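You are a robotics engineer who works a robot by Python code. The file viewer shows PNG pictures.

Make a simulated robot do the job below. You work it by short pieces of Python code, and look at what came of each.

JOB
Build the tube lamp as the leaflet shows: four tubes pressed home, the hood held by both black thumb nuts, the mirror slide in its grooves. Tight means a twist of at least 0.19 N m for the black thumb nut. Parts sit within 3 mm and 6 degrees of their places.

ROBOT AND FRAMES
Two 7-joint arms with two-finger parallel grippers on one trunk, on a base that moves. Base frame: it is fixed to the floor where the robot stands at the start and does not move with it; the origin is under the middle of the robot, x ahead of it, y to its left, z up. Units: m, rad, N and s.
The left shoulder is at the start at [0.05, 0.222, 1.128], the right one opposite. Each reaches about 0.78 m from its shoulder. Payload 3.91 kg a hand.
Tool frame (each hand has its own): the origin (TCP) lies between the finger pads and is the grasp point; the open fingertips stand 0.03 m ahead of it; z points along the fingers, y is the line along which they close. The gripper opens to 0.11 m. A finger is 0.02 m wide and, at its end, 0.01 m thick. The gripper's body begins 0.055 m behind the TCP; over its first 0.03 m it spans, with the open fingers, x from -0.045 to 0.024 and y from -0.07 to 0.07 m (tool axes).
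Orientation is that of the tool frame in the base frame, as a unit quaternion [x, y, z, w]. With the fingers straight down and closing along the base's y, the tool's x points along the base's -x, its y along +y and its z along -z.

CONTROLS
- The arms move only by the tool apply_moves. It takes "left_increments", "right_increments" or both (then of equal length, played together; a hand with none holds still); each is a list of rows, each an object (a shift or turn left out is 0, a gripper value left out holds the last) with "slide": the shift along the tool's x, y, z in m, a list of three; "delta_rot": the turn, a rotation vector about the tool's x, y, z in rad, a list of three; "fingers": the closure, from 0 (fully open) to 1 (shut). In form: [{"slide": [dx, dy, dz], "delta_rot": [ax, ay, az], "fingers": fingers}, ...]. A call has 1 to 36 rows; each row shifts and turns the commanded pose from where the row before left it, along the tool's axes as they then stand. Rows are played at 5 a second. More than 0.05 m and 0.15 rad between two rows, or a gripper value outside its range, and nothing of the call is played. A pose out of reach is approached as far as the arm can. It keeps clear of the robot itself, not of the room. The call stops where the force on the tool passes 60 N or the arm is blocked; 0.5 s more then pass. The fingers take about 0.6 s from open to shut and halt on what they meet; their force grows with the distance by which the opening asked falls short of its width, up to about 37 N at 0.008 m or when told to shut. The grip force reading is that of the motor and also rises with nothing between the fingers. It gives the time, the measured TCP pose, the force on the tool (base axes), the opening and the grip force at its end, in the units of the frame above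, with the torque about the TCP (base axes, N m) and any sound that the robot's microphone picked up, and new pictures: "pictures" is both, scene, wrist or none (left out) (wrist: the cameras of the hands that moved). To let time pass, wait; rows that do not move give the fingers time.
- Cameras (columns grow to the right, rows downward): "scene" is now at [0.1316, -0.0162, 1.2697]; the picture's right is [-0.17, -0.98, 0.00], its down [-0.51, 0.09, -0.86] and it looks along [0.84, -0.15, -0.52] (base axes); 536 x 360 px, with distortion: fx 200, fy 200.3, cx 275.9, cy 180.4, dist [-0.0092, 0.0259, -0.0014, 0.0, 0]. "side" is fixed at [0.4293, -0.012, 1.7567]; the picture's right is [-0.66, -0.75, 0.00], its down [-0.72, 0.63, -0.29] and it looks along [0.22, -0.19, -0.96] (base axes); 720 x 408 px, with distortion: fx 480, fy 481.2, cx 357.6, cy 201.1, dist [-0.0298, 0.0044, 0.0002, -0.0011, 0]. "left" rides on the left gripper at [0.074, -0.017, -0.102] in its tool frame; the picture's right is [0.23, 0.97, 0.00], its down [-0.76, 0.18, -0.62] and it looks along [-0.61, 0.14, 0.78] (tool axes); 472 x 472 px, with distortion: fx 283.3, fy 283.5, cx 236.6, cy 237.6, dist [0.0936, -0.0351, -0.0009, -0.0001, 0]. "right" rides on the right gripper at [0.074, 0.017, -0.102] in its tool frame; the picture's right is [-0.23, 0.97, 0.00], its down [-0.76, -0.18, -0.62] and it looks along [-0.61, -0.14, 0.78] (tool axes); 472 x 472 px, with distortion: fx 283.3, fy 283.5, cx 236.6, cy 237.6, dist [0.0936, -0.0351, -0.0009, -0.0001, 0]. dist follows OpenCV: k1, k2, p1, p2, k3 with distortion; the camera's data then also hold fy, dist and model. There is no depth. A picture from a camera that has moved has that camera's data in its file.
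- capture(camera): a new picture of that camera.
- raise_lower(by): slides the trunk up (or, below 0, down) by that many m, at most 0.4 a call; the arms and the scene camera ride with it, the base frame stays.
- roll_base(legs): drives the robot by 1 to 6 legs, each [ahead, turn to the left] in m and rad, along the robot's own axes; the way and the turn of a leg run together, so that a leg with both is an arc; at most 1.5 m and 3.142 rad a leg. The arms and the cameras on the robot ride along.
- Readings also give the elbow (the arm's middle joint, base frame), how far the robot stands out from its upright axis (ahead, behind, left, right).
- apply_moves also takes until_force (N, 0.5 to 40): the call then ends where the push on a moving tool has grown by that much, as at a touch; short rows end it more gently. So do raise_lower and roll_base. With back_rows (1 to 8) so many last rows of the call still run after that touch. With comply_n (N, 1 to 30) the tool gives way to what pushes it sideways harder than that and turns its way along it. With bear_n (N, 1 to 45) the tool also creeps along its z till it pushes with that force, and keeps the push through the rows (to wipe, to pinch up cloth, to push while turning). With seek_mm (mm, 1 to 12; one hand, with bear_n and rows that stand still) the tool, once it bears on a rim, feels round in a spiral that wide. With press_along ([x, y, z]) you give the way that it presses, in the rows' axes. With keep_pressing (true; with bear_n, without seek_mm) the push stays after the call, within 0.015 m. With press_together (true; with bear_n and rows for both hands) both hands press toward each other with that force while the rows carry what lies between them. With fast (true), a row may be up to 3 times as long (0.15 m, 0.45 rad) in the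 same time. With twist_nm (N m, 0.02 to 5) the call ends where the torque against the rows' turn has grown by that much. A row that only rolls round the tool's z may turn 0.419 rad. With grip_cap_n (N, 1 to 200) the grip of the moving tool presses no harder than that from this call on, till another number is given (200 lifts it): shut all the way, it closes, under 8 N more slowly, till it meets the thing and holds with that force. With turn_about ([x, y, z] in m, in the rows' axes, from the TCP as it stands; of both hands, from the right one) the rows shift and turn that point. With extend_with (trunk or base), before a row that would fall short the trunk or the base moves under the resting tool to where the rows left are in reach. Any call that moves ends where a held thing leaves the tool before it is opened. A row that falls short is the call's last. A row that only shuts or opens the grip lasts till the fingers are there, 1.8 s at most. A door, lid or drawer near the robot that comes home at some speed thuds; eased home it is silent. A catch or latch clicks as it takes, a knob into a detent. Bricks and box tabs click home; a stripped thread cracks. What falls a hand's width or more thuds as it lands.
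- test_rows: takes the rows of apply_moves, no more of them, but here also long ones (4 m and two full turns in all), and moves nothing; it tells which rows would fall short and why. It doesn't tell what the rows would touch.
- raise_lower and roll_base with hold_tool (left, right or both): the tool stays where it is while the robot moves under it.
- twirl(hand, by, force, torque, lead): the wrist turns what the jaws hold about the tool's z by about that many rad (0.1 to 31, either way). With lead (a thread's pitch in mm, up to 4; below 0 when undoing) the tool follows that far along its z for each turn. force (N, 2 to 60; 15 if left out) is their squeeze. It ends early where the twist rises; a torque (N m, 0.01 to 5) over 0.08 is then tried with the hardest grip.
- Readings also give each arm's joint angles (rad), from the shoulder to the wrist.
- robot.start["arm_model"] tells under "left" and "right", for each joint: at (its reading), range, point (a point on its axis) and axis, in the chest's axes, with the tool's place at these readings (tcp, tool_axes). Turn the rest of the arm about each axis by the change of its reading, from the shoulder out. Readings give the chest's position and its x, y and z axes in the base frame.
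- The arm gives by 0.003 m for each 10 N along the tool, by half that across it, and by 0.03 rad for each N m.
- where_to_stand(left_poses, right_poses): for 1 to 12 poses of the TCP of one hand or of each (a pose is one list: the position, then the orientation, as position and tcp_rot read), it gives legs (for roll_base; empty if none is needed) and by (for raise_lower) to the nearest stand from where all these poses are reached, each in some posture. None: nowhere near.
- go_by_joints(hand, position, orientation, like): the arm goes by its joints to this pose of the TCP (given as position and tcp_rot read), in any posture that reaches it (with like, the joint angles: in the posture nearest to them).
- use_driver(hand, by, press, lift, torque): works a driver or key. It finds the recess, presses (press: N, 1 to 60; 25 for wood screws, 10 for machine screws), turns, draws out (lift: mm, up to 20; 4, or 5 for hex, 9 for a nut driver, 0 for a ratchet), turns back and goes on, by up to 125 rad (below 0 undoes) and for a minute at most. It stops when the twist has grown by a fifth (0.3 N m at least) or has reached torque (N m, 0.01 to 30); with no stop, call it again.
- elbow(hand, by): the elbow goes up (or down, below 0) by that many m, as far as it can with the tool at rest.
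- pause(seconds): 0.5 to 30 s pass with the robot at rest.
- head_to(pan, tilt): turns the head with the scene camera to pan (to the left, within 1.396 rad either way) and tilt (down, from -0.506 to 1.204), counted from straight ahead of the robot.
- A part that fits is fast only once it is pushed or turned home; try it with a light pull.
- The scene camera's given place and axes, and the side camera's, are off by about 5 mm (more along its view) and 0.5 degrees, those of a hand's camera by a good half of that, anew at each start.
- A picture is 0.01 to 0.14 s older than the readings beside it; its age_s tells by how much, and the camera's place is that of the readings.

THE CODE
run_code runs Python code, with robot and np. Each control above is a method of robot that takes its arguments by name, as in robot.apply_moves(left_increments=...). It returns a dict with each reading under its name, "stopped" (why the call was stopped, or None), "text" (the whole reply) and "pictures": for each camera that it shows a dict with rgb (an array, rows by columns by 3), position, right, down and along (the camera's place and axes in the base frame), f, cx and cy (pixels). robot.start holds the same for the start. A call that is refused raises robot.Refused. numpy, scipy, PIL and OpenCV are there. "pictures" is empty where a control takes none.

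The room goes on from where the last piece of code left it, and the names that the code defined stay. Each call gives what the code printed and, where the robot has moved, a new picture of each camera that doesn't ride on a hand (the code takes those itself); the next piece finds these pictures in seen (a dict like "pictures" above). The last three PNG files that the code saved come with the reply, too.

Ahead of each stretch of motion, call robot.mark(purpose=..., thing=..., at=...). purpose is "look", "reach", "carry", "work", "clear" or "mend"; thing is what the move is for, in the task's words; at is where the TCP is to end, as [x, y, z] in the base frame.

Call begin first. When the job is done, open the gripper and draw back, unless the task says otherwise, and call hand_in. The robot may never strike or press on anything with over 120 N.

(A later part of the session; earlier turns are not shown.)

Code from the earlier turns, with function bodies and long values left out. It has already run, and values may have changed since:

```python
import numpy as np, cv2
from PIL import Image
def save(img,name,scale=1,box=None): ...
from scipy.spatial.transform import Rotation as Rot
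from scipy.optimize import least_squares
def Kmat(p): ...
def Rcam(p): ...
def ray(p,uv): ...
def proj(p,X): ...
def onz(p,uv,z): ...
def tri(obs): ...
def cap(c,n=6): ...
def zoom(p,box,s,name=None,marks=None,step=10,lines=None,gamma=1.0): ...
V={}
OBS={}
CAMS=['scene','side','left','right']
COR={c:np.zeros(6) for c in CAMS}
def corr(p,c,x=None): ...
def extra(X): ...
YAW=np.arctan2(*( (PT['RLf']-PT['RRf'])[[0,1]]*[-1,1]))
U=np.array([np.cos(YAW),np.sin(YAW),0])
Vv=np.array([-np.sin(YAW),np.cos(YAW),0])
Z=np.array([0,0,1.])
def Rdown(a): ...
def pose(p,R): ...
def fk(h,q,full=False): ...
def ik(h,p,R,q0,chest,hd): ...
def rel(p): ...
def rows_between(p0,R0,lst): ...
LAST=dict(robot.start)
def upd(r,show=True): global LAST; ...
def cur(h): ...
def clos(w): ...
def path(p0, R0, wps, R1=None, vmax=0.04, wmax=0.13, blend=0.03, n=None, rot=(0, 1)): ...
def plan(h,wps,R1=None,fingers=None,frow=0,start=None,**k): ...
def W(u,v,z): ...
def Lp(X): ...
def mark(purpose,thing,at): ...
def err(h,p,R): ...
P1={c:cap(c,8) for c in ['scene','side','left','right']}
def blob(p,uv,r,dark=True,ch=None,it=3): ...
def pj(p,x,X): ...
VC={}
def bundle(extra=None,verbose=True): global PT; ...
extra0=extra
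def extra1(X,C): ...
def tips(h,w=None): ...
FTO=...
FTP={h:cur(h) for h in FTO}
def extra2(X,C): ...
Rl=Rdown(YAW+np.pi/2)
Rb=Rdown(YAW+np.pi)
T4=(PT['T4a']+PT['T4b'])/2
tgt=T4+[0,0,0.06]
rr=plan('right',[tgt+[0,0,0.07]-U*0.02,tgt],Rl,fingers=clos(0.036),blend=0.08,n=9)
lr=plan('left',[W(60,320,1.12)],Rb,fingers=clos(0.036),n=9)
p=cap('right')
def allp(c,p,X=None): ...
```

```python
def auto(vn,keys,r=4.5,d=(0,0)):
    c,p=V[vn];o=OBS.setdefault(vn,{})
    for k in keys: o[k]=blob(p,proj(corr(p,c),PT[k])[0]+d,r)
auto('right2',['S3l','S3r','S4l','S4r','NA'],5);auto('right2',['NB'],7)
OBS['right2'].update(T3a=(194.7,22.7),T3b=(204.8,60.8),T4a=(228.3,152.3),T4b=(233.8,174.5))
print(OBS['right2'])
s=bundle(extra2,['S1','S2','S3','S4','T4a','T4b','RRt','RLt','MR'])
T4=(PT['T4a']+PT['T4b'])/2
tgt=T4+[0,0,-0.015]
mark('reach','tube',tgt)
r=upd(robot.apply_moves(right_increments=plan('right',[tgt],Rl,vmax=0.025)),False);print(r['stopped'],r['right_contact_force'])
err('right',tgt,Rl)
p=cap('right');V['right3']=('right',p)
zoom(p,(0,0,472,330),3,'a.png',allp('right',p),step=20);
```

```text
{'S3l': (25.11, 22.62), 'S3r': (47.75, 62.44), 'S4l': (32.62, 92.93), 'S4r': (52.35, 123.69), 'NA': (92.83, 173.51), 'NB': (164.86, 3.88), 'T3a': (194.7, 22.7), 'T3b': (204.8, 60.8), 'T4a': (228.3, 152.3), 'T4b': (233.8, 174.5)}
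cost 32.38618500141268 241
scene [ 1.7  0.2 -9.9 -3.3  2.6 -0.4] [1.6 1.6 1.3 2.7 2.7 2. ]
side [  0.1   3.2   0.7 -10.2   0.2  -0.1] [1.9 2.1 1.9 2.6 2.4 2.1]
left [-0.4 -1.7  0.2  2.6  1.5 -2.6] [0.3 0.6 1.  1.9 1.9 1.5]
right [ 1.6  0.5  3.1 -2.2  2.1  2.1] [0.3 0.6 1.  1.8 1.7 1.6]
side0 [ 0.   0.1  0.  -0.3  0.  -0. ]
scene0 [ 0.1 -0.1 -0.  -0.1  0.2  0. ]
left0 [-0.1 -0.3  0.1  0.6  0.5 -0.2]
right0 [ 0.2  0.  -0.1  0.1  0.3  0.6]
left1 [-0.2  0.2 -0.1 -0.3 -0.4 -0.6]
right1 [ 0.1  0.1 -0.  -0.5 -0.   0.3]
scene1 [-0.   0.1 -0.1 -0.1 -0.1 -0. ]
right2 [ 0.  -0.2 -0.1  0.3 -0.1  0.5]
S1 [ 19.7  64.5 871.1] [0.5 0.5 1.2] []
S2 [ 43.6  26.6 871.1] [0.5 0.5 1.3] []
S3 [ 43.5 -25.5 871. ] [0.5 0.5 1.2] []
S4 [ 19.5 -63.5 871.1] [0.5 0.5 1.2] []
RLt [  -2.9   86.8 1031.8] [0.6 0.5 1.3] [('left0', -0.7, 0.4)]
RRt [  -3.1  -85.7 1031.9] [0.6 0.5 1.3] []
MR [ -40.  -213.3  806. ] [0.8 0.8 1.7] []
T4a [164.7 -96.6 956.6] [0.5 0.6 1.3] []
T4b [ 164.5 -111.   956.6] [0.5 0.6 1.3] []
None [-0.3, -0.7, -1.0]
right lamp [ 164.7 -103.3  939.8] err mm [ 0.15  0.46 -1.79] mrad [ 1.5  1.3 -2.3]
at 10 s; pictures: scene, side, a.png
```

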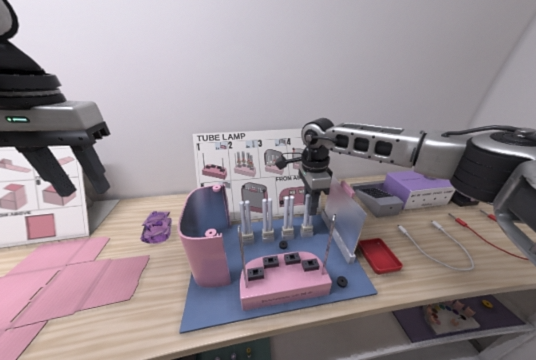

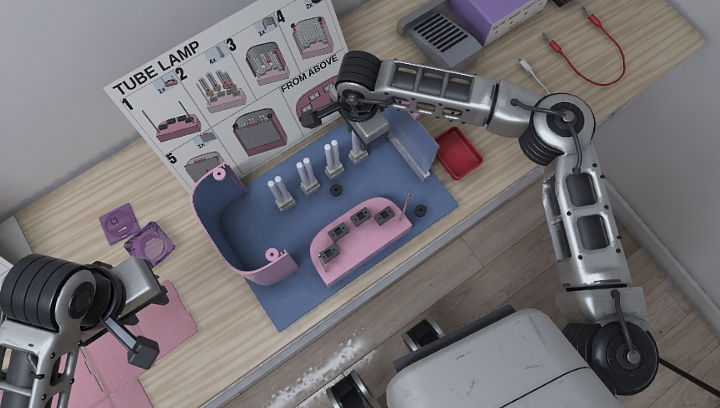

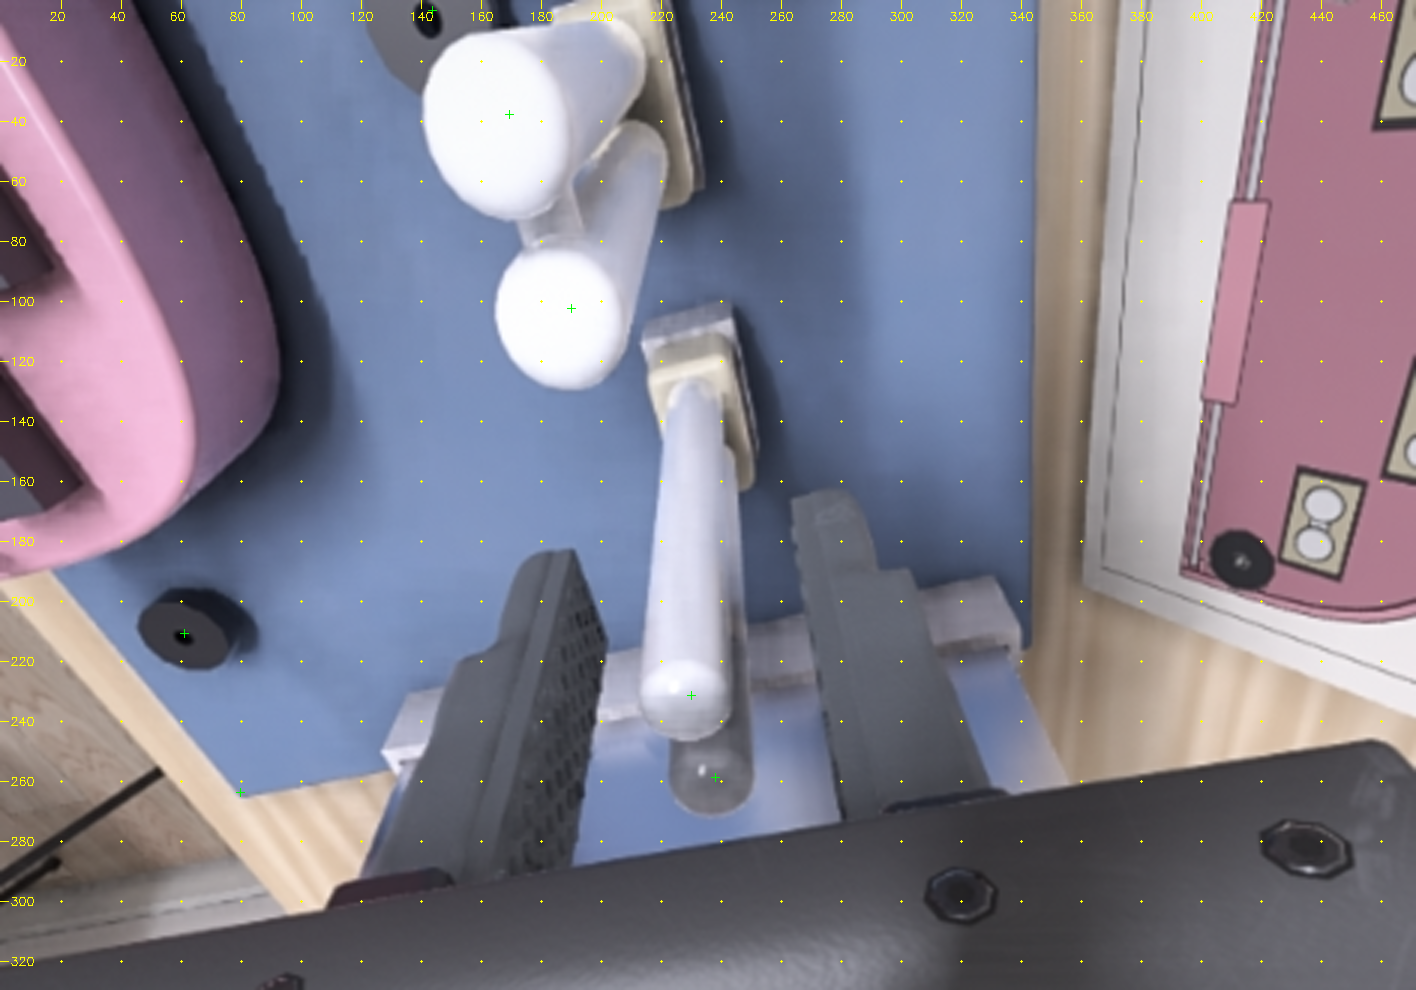

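```python
def brief(r,h='right'): print('t',r['clock'],'stop',r['stopped'],'pos',np.round(Lp(r[h+'_position']),1),'F',r[h+'_contact_force'],'M',r[h+'_moment'],'w',r[h+'_width'],'g',r[h+'_finger_force'],[l for l in r['text'].split('\n') if not l.startswith(('left_','right_','clock','trunk','robot x','stands','chest','head','left joints','right joints'))])
r=upd(robot.apply_moves(right_increments=[dict(fingers=1)],grip_cap_n=25),False);brief(r)
p=cap('right');V['right4']=('right',p);G4=cur('right')
zoom(p,(120,80,340,300),5,'a.png',allp('right',p),step=20);
```

```text
t 11.5 stop None pos [ 165.  -103.1  939.7] F [-1.0, 0.2, 0.2] M [0.01, -0.02, 0.04] w 0.0116 g 22.1 []
at 12 s; pictures: scene, side, a.png
```

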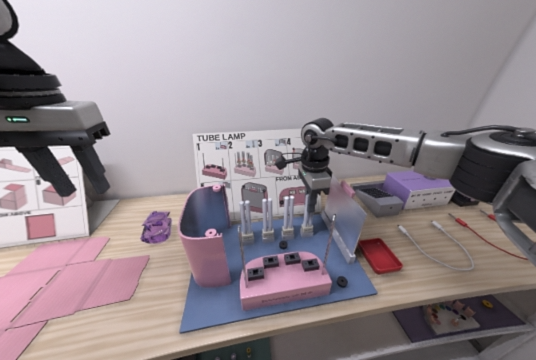

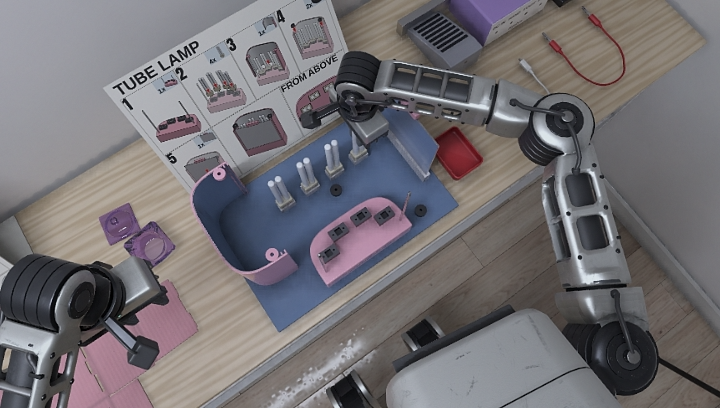

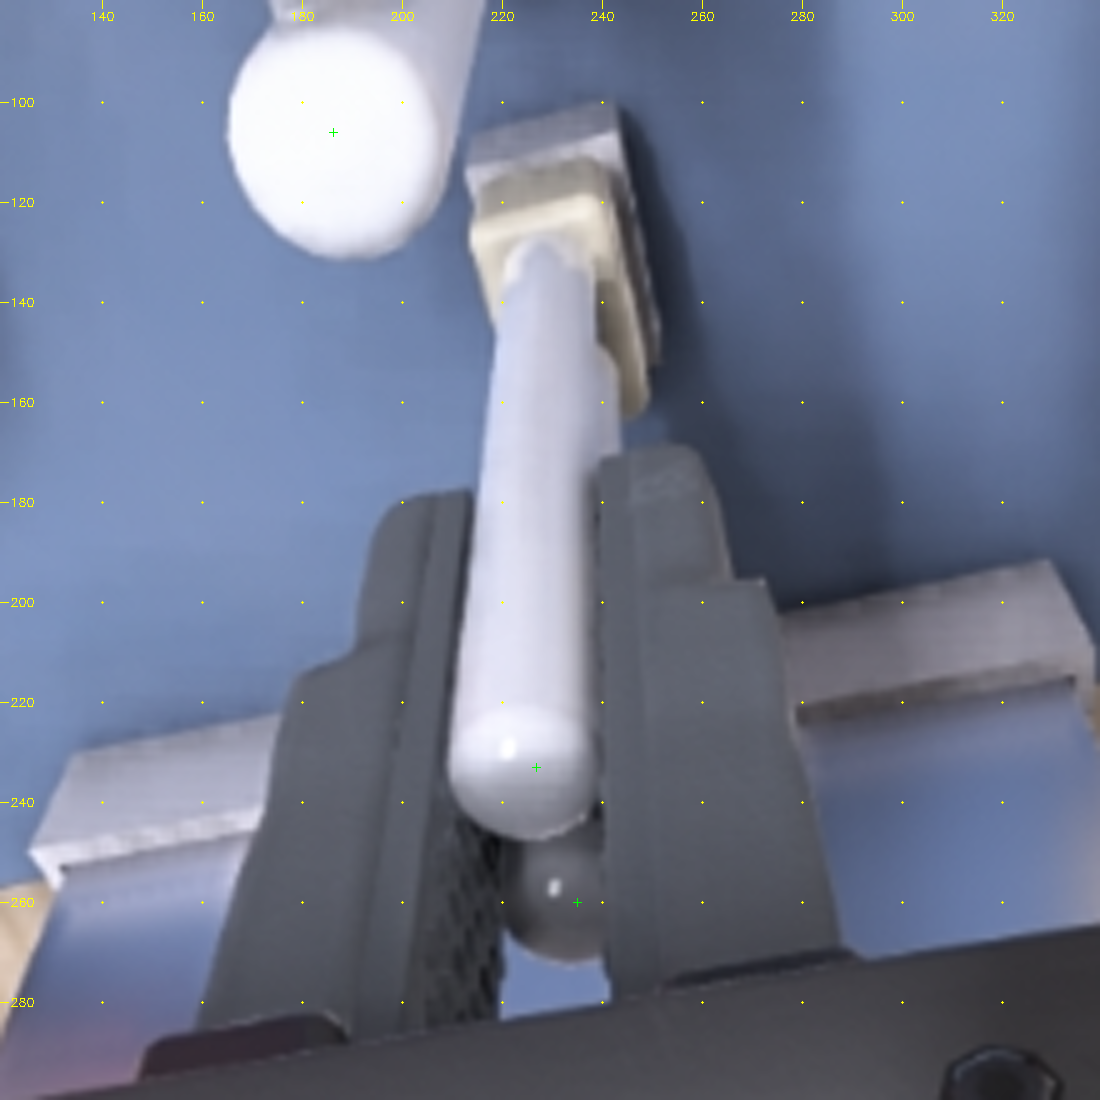

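```python
CMD={}
def go(h,wps,R1=None,show=True,kw={},**k):
    rows=plan(h,wps,R1,start=CMD.get(h),**k)
    r=upd(robot.apply_moves(**{h+'_increments':rows},**kw),False)
    R1=(CMD.get(h) or cur(h))[1] if R1 is None else R1
    CMD[h]=(np.array(wps[-1],float),R1)
    if show: brief(r,h);err(h,*CMD[h])
    if r['stopped']: CMD[h]=(cur(h)[0],R1)
    return r
CMD['right']=(W(164.8,-103.2,0.9398),Rl)
p0=CMD['right'][0];tgt=PT['S4']*[1,1,0]+Z*1.013
mark('carry','tube',tgt)
r=go('right',[p0*[1,1,0]+Z*1.04,tgt*[1,1,0]+Z*1.04,tgt],Rl,vmax=0.028,blend=[0.06,0.025])
def box(c,du,dv,z,R=None):
    return np.array([np.array(c)*[1,1,0]+U*a*du/2000+Vv*b*dv/2000+Z*z for a,b in [(-1,-1),(-1,1),(1,1),(1,-1),(-1,-1)]])
p=cap('right');V['right5']=('right',p)
zoom(p,(150,30,310,200),7,'a.png',allp('right',p),step=10);
ps=cap('scene');zoom(ps,(270,190,350,290),11,'b.png',allp('scene',ps));
zoom(p,(0,0,472,330),3,'c.png',allp('right',p),step=20);
```

```text
t 14.1 stop None pos [  18.   -65.  1014.2] F [0.0, 0.1, -0.6] M [0.01, 0.02, 0.04] w 0.0116 g 21.2 []
right lamp [  18.   -65.  1014.2] err mm [-1.65 -1.39  1.2 ] mrad [-1.3  1.5  3.4]
at 14 s; pictures: scene, side, a.png, b.png, c.png
```

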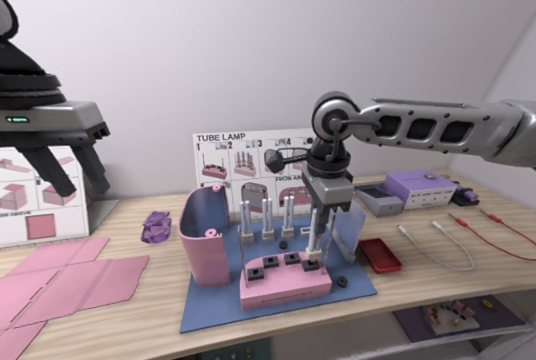

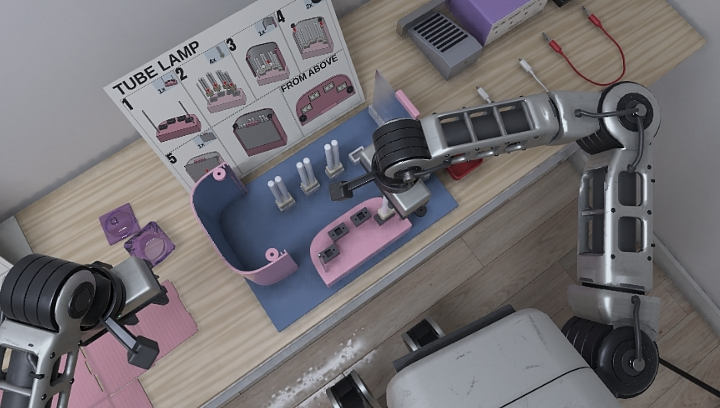

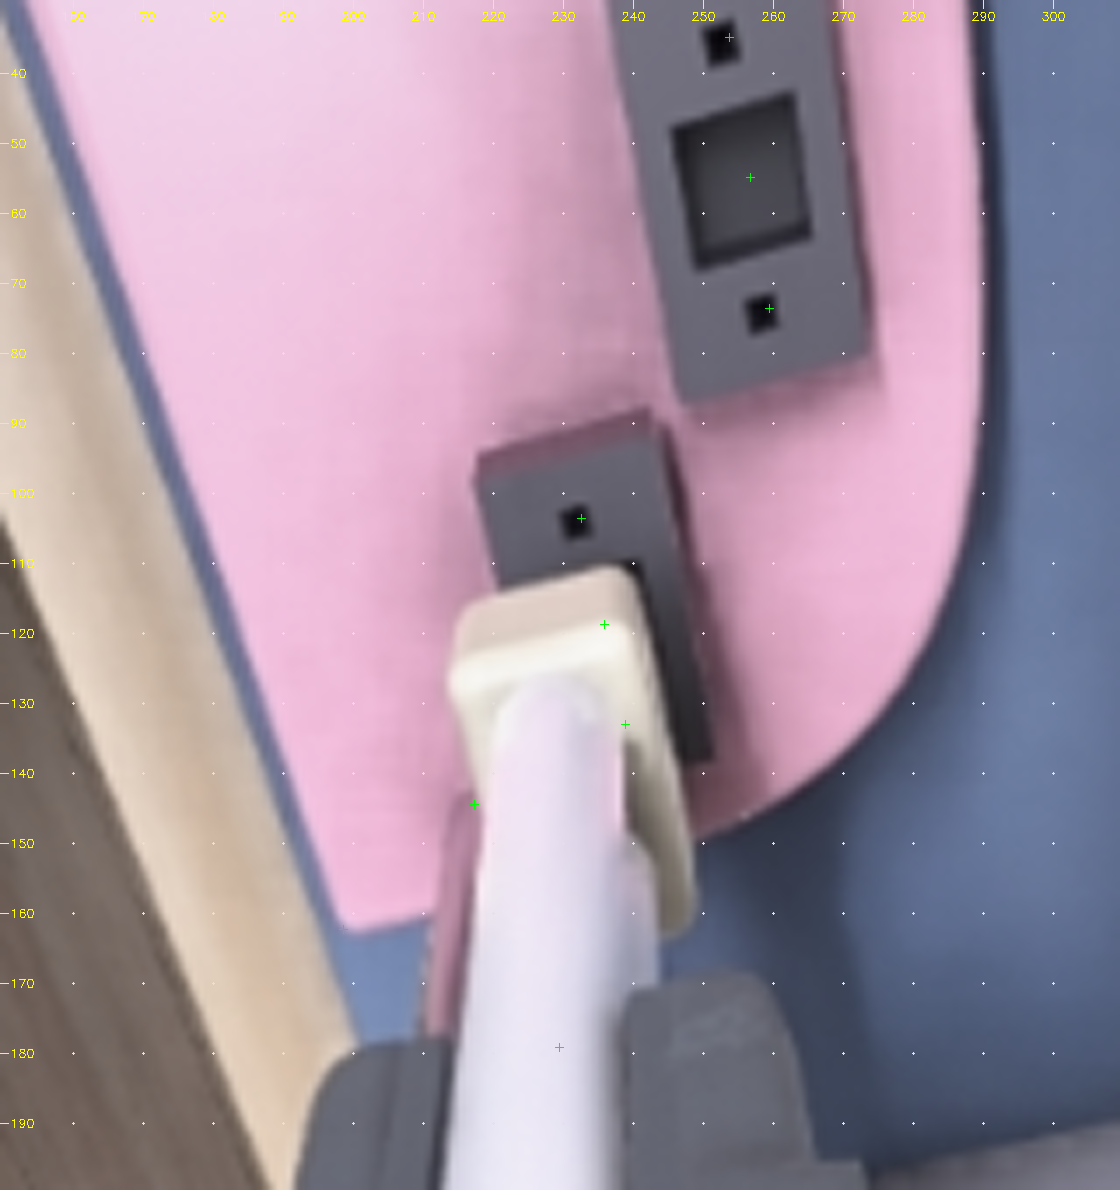

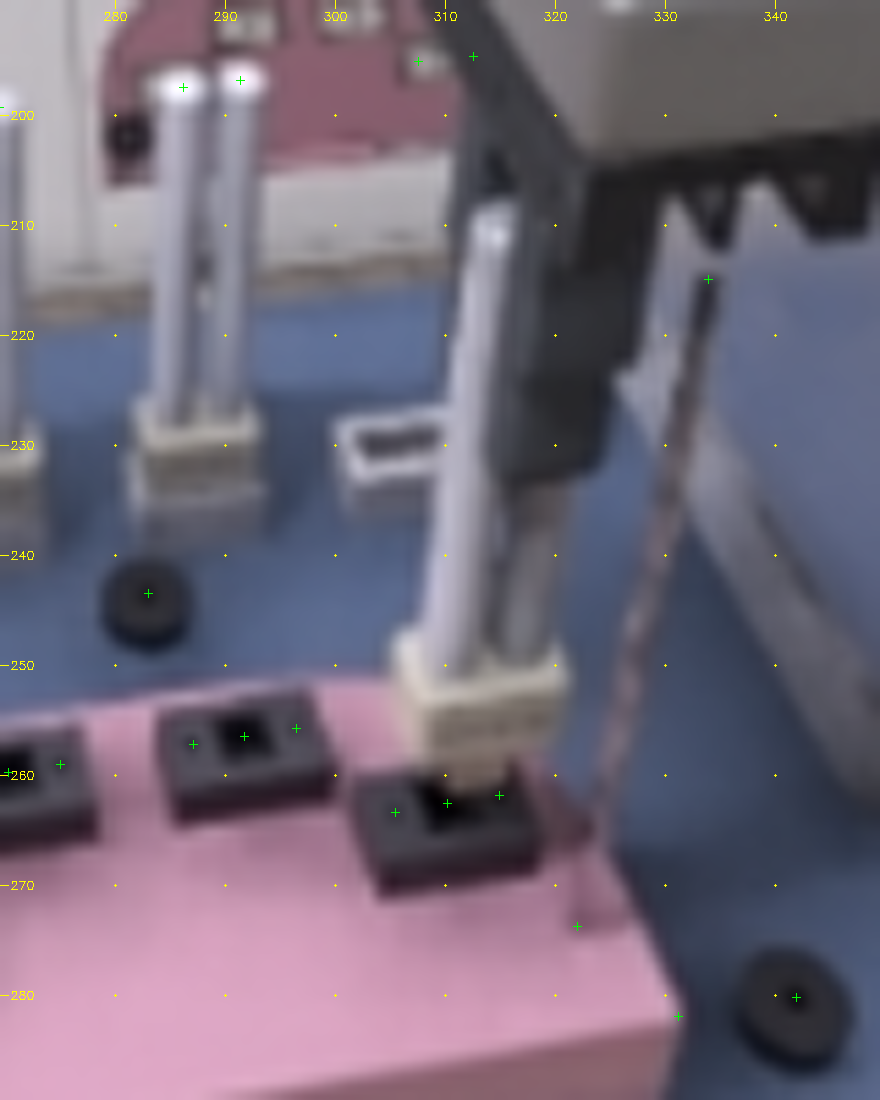

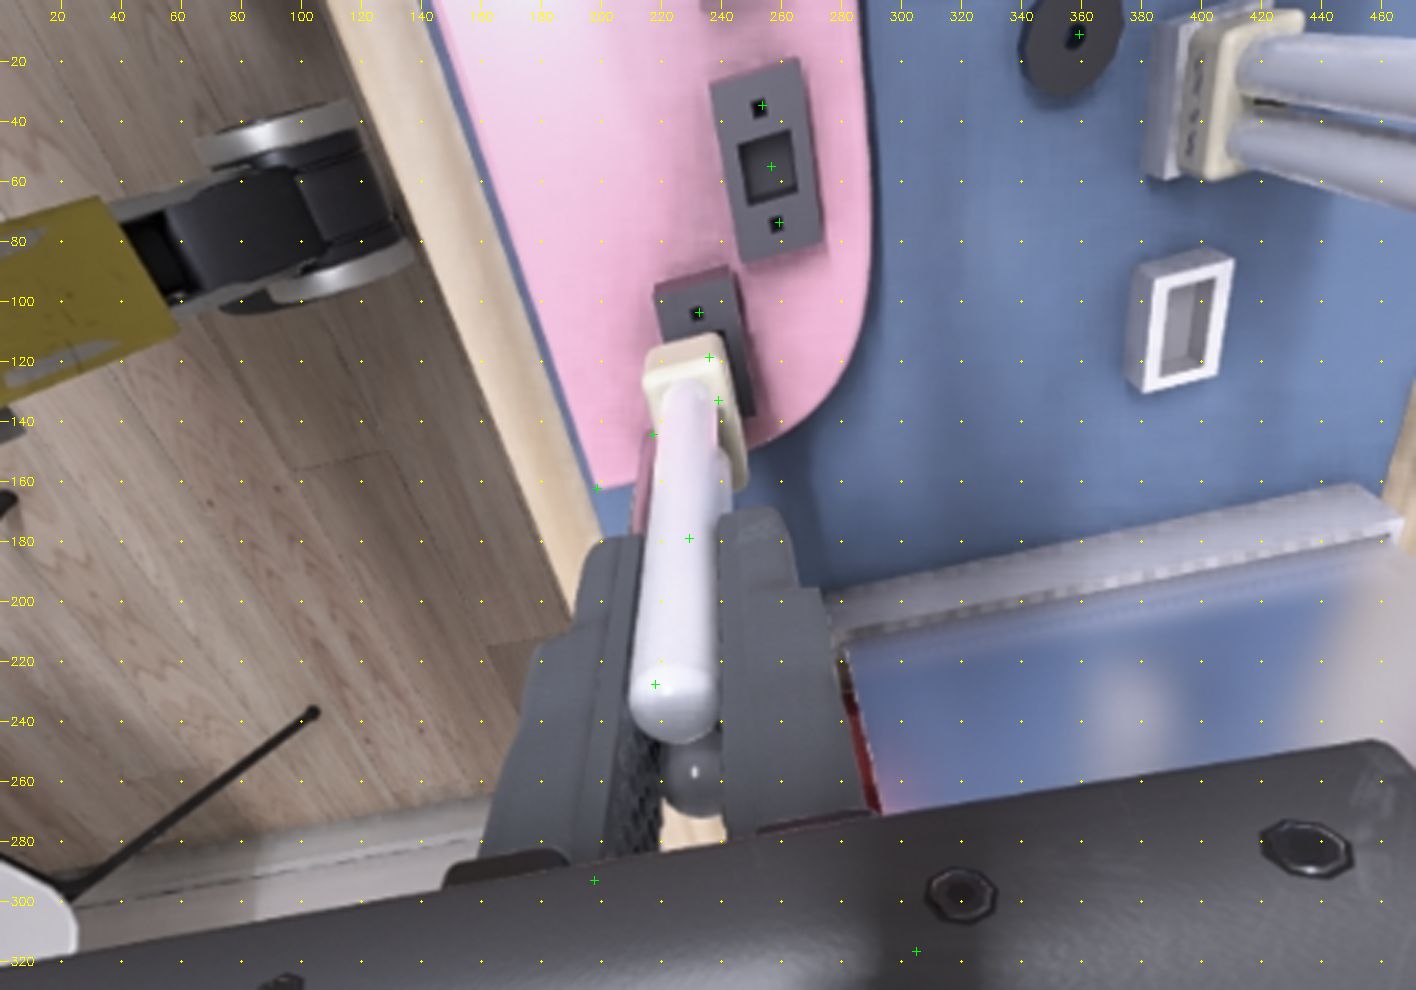

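```python
auto('right5',['S3l','S3r','S4l'],5.5);auto('right5',['NB'],7,(-1,1))
auto('right3',['NA'],5.5);OBS['right3'].update(T3a=(166.3,43),T3b=(186,105.5),T4a=(228.3,232.5),T4b=(236.7,258.5),MR=(80,265.3))
s=bundle(extra2,['S1','S2','S3','S4','T4a','T4b','T3a','T3b','RRt','RLt','MR'])
def vp(vn): c,p=V[vn]; return corr(p,c,COR[c]+VC[vn])
def tube_lines(c,R=np.eye(3)):
    # c: middle between the two sphere centres
    out=[]
    for dz,du,dv in [(-0.120,18,33),(-0.135,18,33)]:
        out.append((box([0,0,0],du,dv,dz))@R.T+c)
    return out
T4=(PT['T4a']+PT['T4b'])/2;T3=(PT['T3a']+PT['T3b'])/2
q=vp('right3');a=zoom(q,(195,85,275,185),9,None,lines=[proj(q,L) for L in tube_lines(T4)])
b=zoom(q,(195,85,275,185),9,None)
Image.fromarray(np.hstack([a,b])).save('a.png')
q=vp('right5');zoom(q,(360,0,472,140),8,'b.png',lines=[proj(q,L) for L in tube_lines(T3)]);
```

```text
cost 38.092365077448235 261
scene [ 1.8  0.1 -9.9 -3.8  2.7 -0.8] [1.6 1.6 1.3 2.7 2.7 2. ]
side [  0.1   3.3   0.7 -10.3   0.6  -0.4] [1.9 2.1 1.9 2.6 2.4 2.1]
left [-0.4 -1.6 -0.1  3.2  1.6 -2.8] [0.3 0.6 1.  1.9 1.8 1.4]
right [ 1.7  0.5  2.8 -1.8  1.5  2.2] [0.3 0.6 1.  1.6 1.6 1.5]
side0 [ 0.   0.1  0.  -0.3  0.  -0. ]
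scene0 [ 0.1 -0.1 -0.  -0.   0.2 -0. ]
left0 [-0.1 -0.4  0.1  0.7  0.4 -0.2]
right0 [ 0.2 -0.  -0.1  0.1  0.4  0.4]
left1 [-0.2  0.1 -0.  -0.2 -0.3 -0.7]
right1 [-0.1  0.3  0.2 -1.  -0.1 -0.1]
scene1 [-0.   0.1 -0.1 -0.1 -0.1 -0. ]
right2 [-0.3 -0.1  0.2 -0.1 -0.1 -0.2]
right5 [ 0.3  0.  -0.1  0.   0.2  0.2]
right3 [ 0.5 -0.3 -0.4  0.9 -0.2  1.2]
S1 [ 19.2  64.4 871.4] [0.5 0.5 1.2] []
S2 [ 43.1  26.5 871.4] [0.5 0.5 1.2] []
S3 [ 43.1 -25.5 871.3] [0.4 0.4 1.2] []
S4 [ 19.1 -63.5 871.4] [0.4 0.4 1.2] []
RLt [  -3.2   86.7 1032. ] [0.5 0.5 1.3] [('left0', -0.7, 0.3)]
RRt [  -3.5  -85.7 1032.1] [0.5 0.5 1.3] []
MR [ -40.3 -213.6  806.4] [0.6 0.7 1.4] []
T3a [164.3 -37.  956.4] [0.4 0.5 1.2] []
T3b [164.2 -51.2 956.4] [0.4 0.5 1.2] []
T4a [164.4 -96.8 956.4] [0.4 0.5 1.2] []
T4b [ 164.3 -111.1  956.3] [0.4 0.5 1.2] []
at 14 s; pictures: a.png, b.png
```

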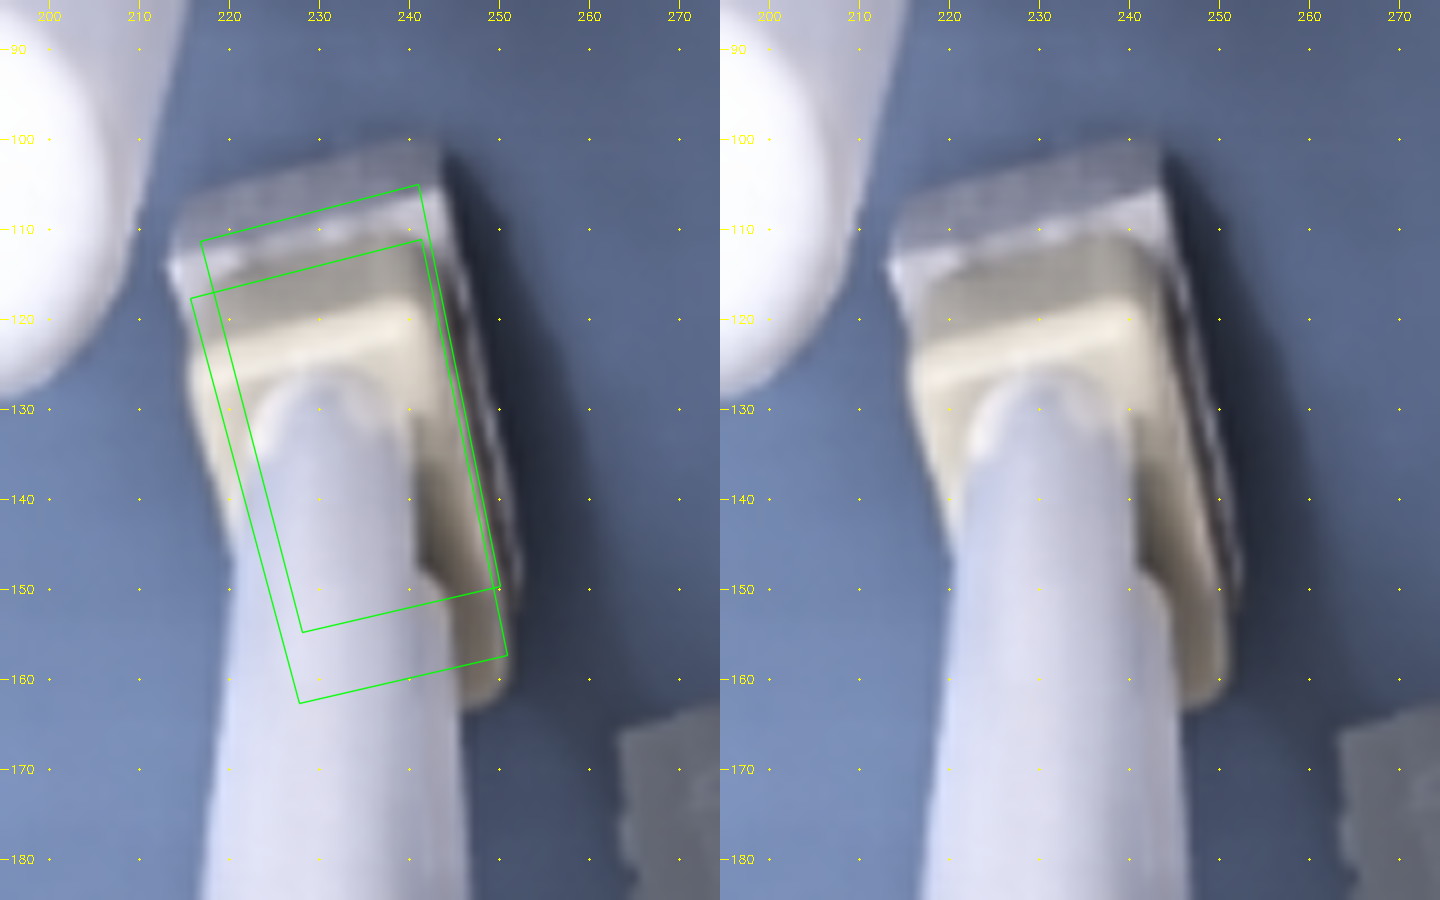

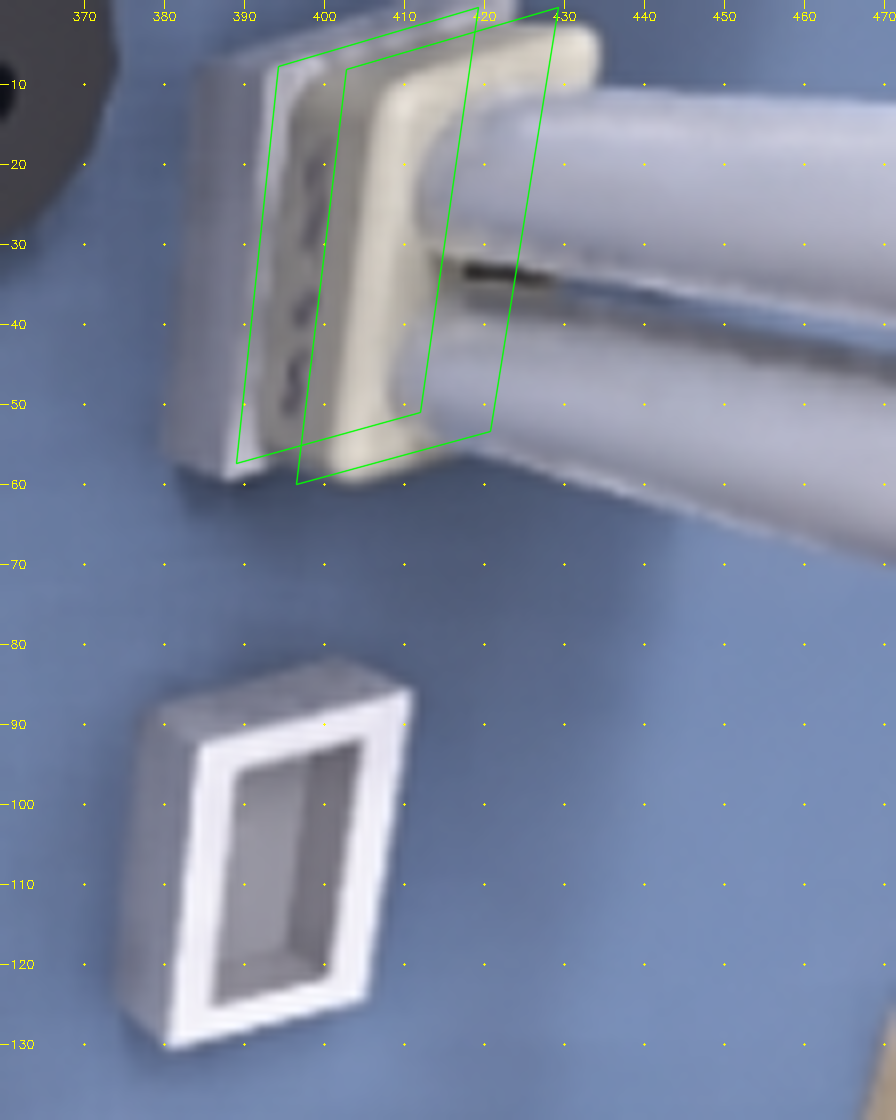

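```python
def tocam(q,X): return Rcam(q).T@(np.array(X)-q['position'])
def fromcam(q,x): return Rcam(q)@x+q['position']
q3,q5=vp('right3'),vp('right5')
def shifted(q,X,duv): return onz(q,proj(q,X)[0]+duv,X[2])
top=shifted(q3,T4,[-4.0,1.1]); bs=shifted(q3,T4-Z*0.109,[-1.75,0.4])
print(Lp(top),Lp(bs))
plug=bs+(bs-top)*37/109
TC={k:tocam(q3,X) for k,X in dict(top=top,bs=bs,plug=plug).items()}
for k in TC: print(k,np.round(Lp(fromcam(q5,TC[k])),1))
print(Lp(PT['S4']),Lp(cur('right')[0]))
for uv in [(245.3,47.6),(263,42.5),(265.6,63.3),(249,68.2)]: print(np.round(Lp(onz(q5,uv,PT['S3'][2])),1))
qs=corr(ps,'scene',COR['scene']+VC['scene1']);pl=fromcam(q5,TC['plug']);b=fromcam(q5,TC['bs'])
zoom(qs,(280,235,330,280),20,'a.png',[proj(qs,PT[k])[0] for k in ['S3','S4']],lines=[proj(qs,box(pl,11,11,pl[2])),proj(qs,box(b,18,32,b[2])),proj(qs,box(b,18,32,b[2]-0.02))]);
```

```text
[ 162.68019431 -104.10137361  956.32458464] [ 163.12194004 -103.90270581  847.32458464]
top [  16.4  -64.7 1030. ]
bs [ 16.9 -64.9 921. ]
plug [ 17.1 -65.  884. ]
[ 19.12021537 -63.52704215 871.35970882] [  18.04123591  -65.01822959 1014.2       ]
[ 36.8 -19.4 871.3]
[ 49.4 -19.4 871.3]
[ 49.3 -31.6 871.3]
[ 37.  -31.8 871.3]
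at 14 s; pictures: a.png
```

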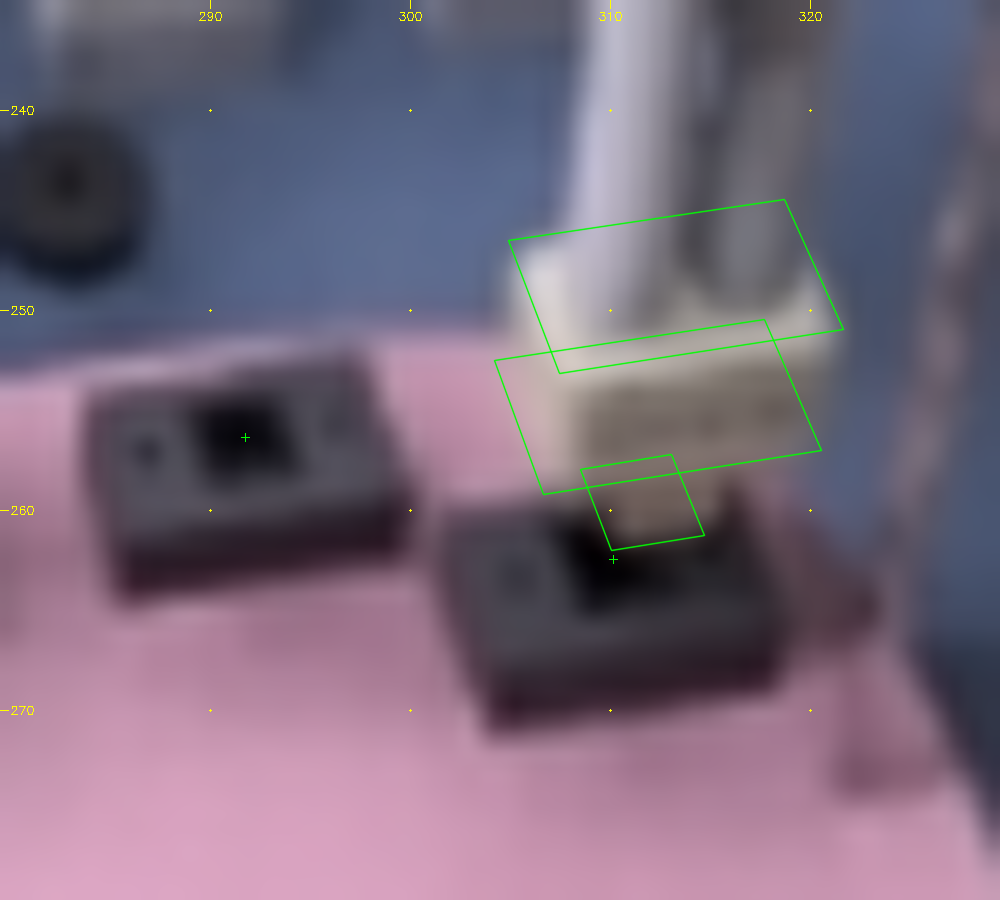

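```python
def locate(c,p,keys,r=5.5,show=True):
    # camera pose of one picture, refined on known dark holes
    o={k:blob(p,proj(corr(p,c),PT[k])[0],r) for k in keys}
    X=np.array([PT[k] for k in keys]);uv=np.array([o[k] for k in keys])
    s=least_squares(lambda e:np.r_[e[:3]/0.0006,e[3:]/0.0012,((pj(p,COR[c]+e,X)-uv)/0.3).ravel()],np.zeros(6),x_scale=0.001,loss='soft_l1',f_scale=2)
    if show: print('view corr',np.round(s.x*1000,1),'res',np.round(s.fun[6:]*0.3,1))
    return corr(p,c,COR[c]+s.x)
def step(h,du,dv,dz,**k): return go(h,[CMD[h][0]+(U*du+Vv*dv+Z*dz)/1000],**k)
mark('carry','tube',PT['S4']*[1,1,0]+Z*1.004)
r=step('right',2.0,1.5,-9.5,n=2)
p=cap('right');q=locate('right',p,['S3l','S3r','S4l'])
for k in TC: print(k,np.round(Lp(fromcam(q,TC[k])),1))
zoom(q,(190,70,290,180),9,'a.png');
```

```text
t 14.8 stop None pos [  21.7  -63.7 1004.4] F [0.5, 0.4, 0.0] M [-0.01, -0.01, 0.03] w 0.0116 g 21.8 []
right lamp [  21.7  -63.7 1004.4] err mm [ 0.01 -1.78  0.9 ] mrad [-1.3  1.5  3.4]
view corr [-1.  -0.2 -0.1  0.2 -0.6 -0.4] res [-0.1 -0.  -0.1 -0.1  0.   0.1]
top [  19.5  -63.4 1021. ]
bs [ 20.  -63.7 912. ]
plug [ 20.2 -63.8 875. ]
at 15 s; pictures: scene, side, a.png
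```

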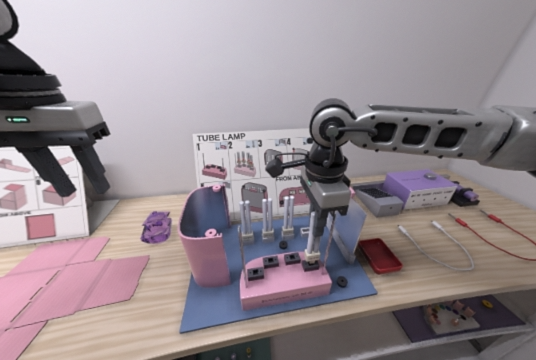

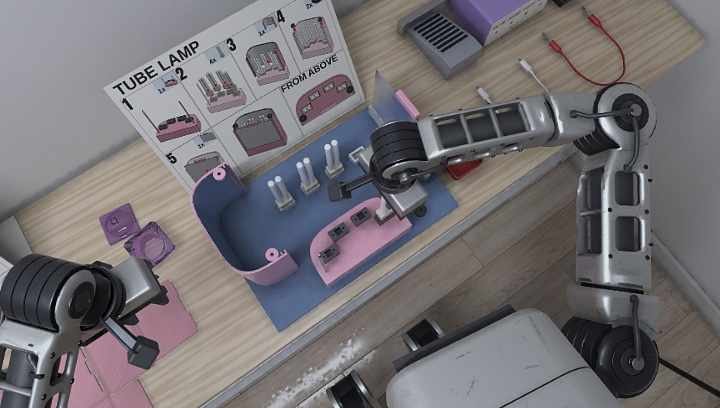

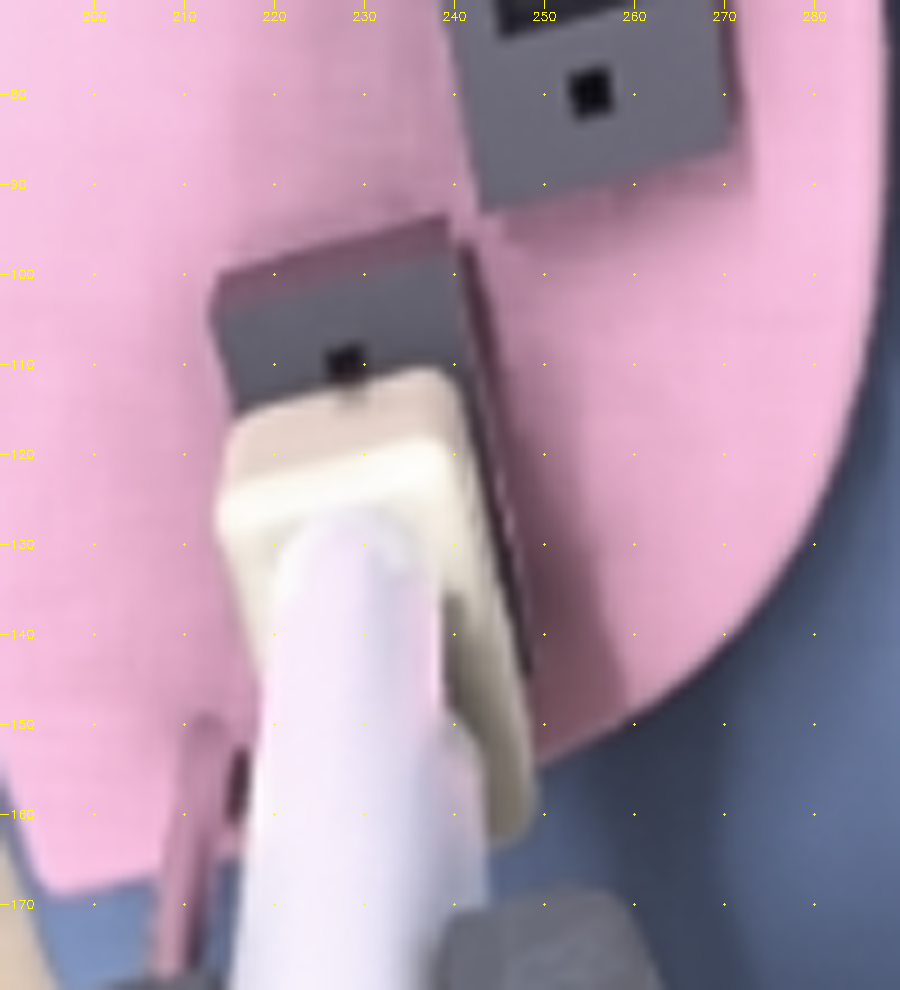

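```python
def lrow(h,du,dv,dz,**k):
    R=CMD[h][1]; return dict(slide=[float(t) for t in R.T@((U*du+Vv*dv+Z*dz)/1000)],**k)
def raw(h,rows,**kw):
    r=upd(robot.apply_moves(**{h+'_increments':rows},**kw),False);brief(r,h);CMD[h]=(cur(h)[0],CMD[h][1]);return r
mark('work','tube',PT['S4']*[1,1,0]+Z*0.986)
r=raw('right',[lrow('right',-0.7,0.3,-1.5)]+[lrow('right',0,0,-3)]*6,until_force=5)
p=cap('right');q=locate('right',p,['S3l','S3r'])
for k in TC: print(k,np.round(Lp(fromcam(q,TC[k])),1))
zoom(q,(190,70,290,180),9,'a.png');
ps=cap('scene');zoom(ps,(280,235,330,280),16,'b.png');
```

```text
t 16.5 stop None pos [ 20.  -63.5 987.5] F [0.3, -0.5, 1.8] M [-0.04, -0.09, 0.0] w 0.0116 g 21.5 []
view corr [-0.7 -0.1 -0.1  0.1 -0.5 -0.2] res [-0.  -0.1 -0.1  0.1]
top [  18.4  -63.1 1002.1]
bs [ 19.2 -63.5 893.1]
plug [ 19.5 -63.6 856.2]
at 17 s; pictures: scene, side, a.png, b.png
```

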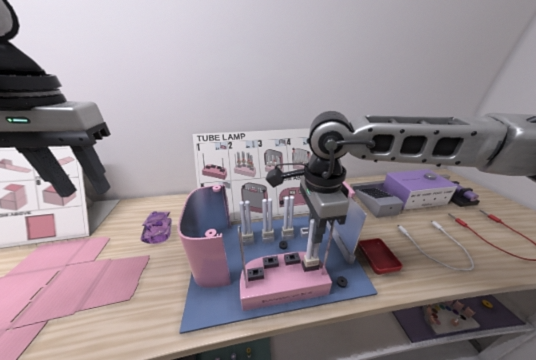

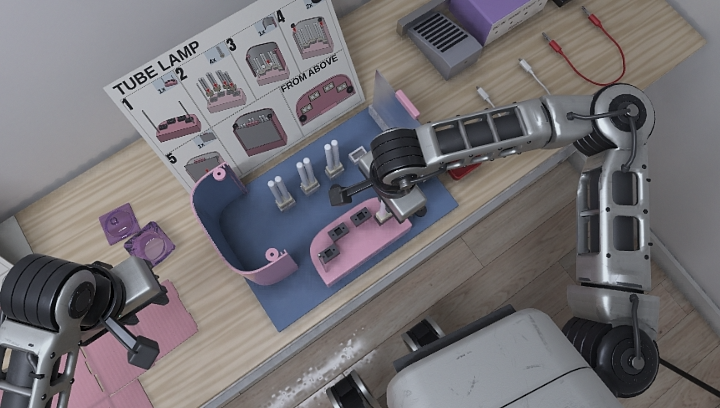

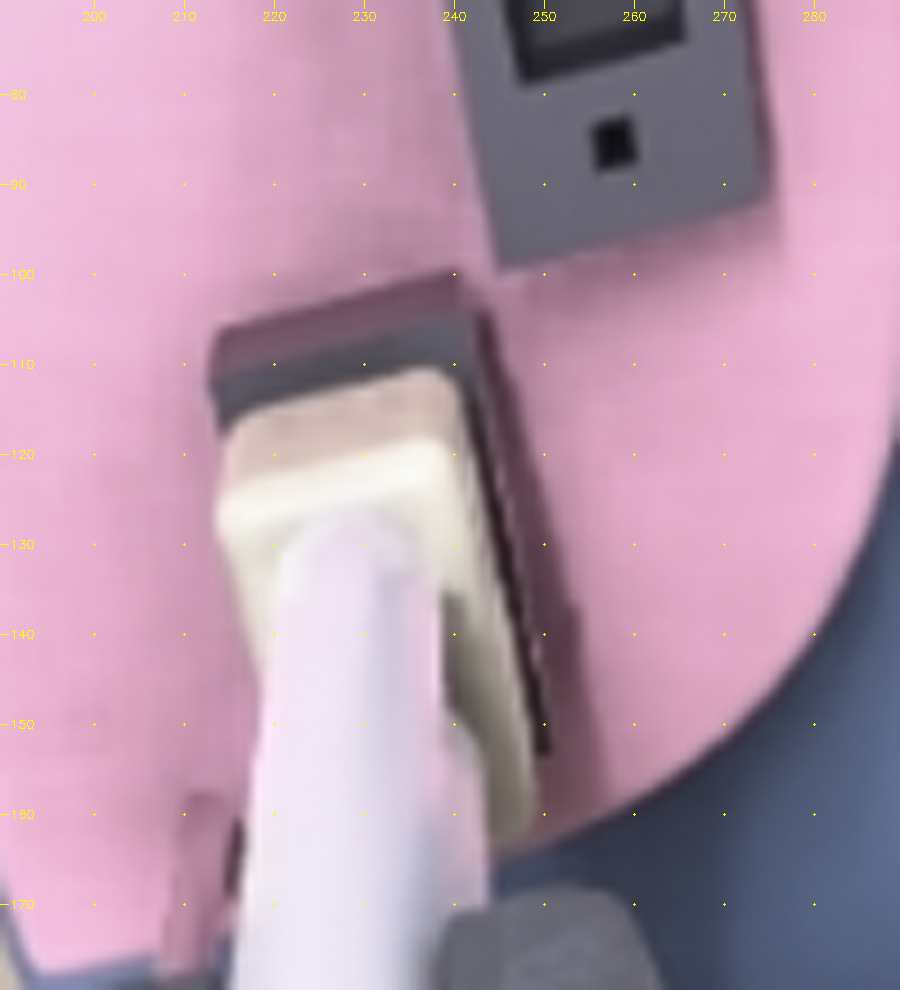

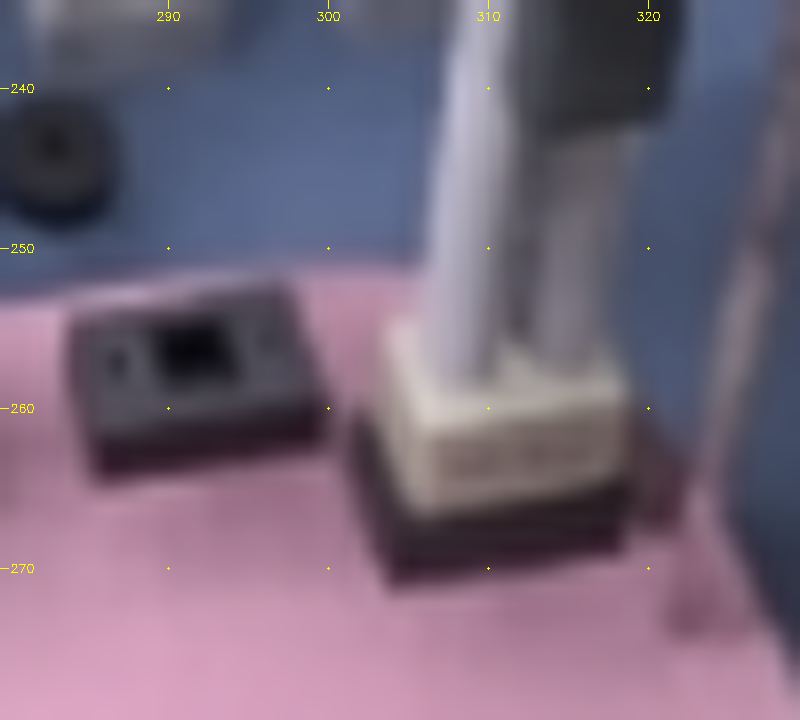

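```python
r=raw('right',[lrow('right',0,0,-1.5)]*8,until_force=18)
p=cap('right');q=locate('right',p,['S3l','S3r'])
for k in TC: print(k,np.round(Lp(fromcam(q,TC[k])),1))
zoom(q,(190,70,290,280),6,'a.png');
ps=cap('scene');zoom(ps,(280,235,330,280),16,'b.png');
```

```text
t 18.4 stop stopped in row 7 (right hand): the force on the tool changed by as much as was asked; the commanded pose now lies on the row's line, as far along as the tool got pos [ 20.4 -62.3 987.8] F [1.0, -0.1, 1.8] M [0.07, -0.02, -0.03] w 0.0116 g 22.0 ['heard: snap', "stopped in row 7 (right hand): the force on the tool changed by as much as was asked; the commanded pose now lies on the row's line, as far along as the tool got"]
view corr [ 0.1 -0.9 -0.6  0.8  0.1 -0. ] res [-0.1 -0.2  0.1  0.1]
top [  19.1  -63.6 1001.1]
bs [ 19.7 -63.6 892.1]
plug [ 19.9 -63.5 855.1]
at 18 s; pictures: scene, side, a.png, b.png
```

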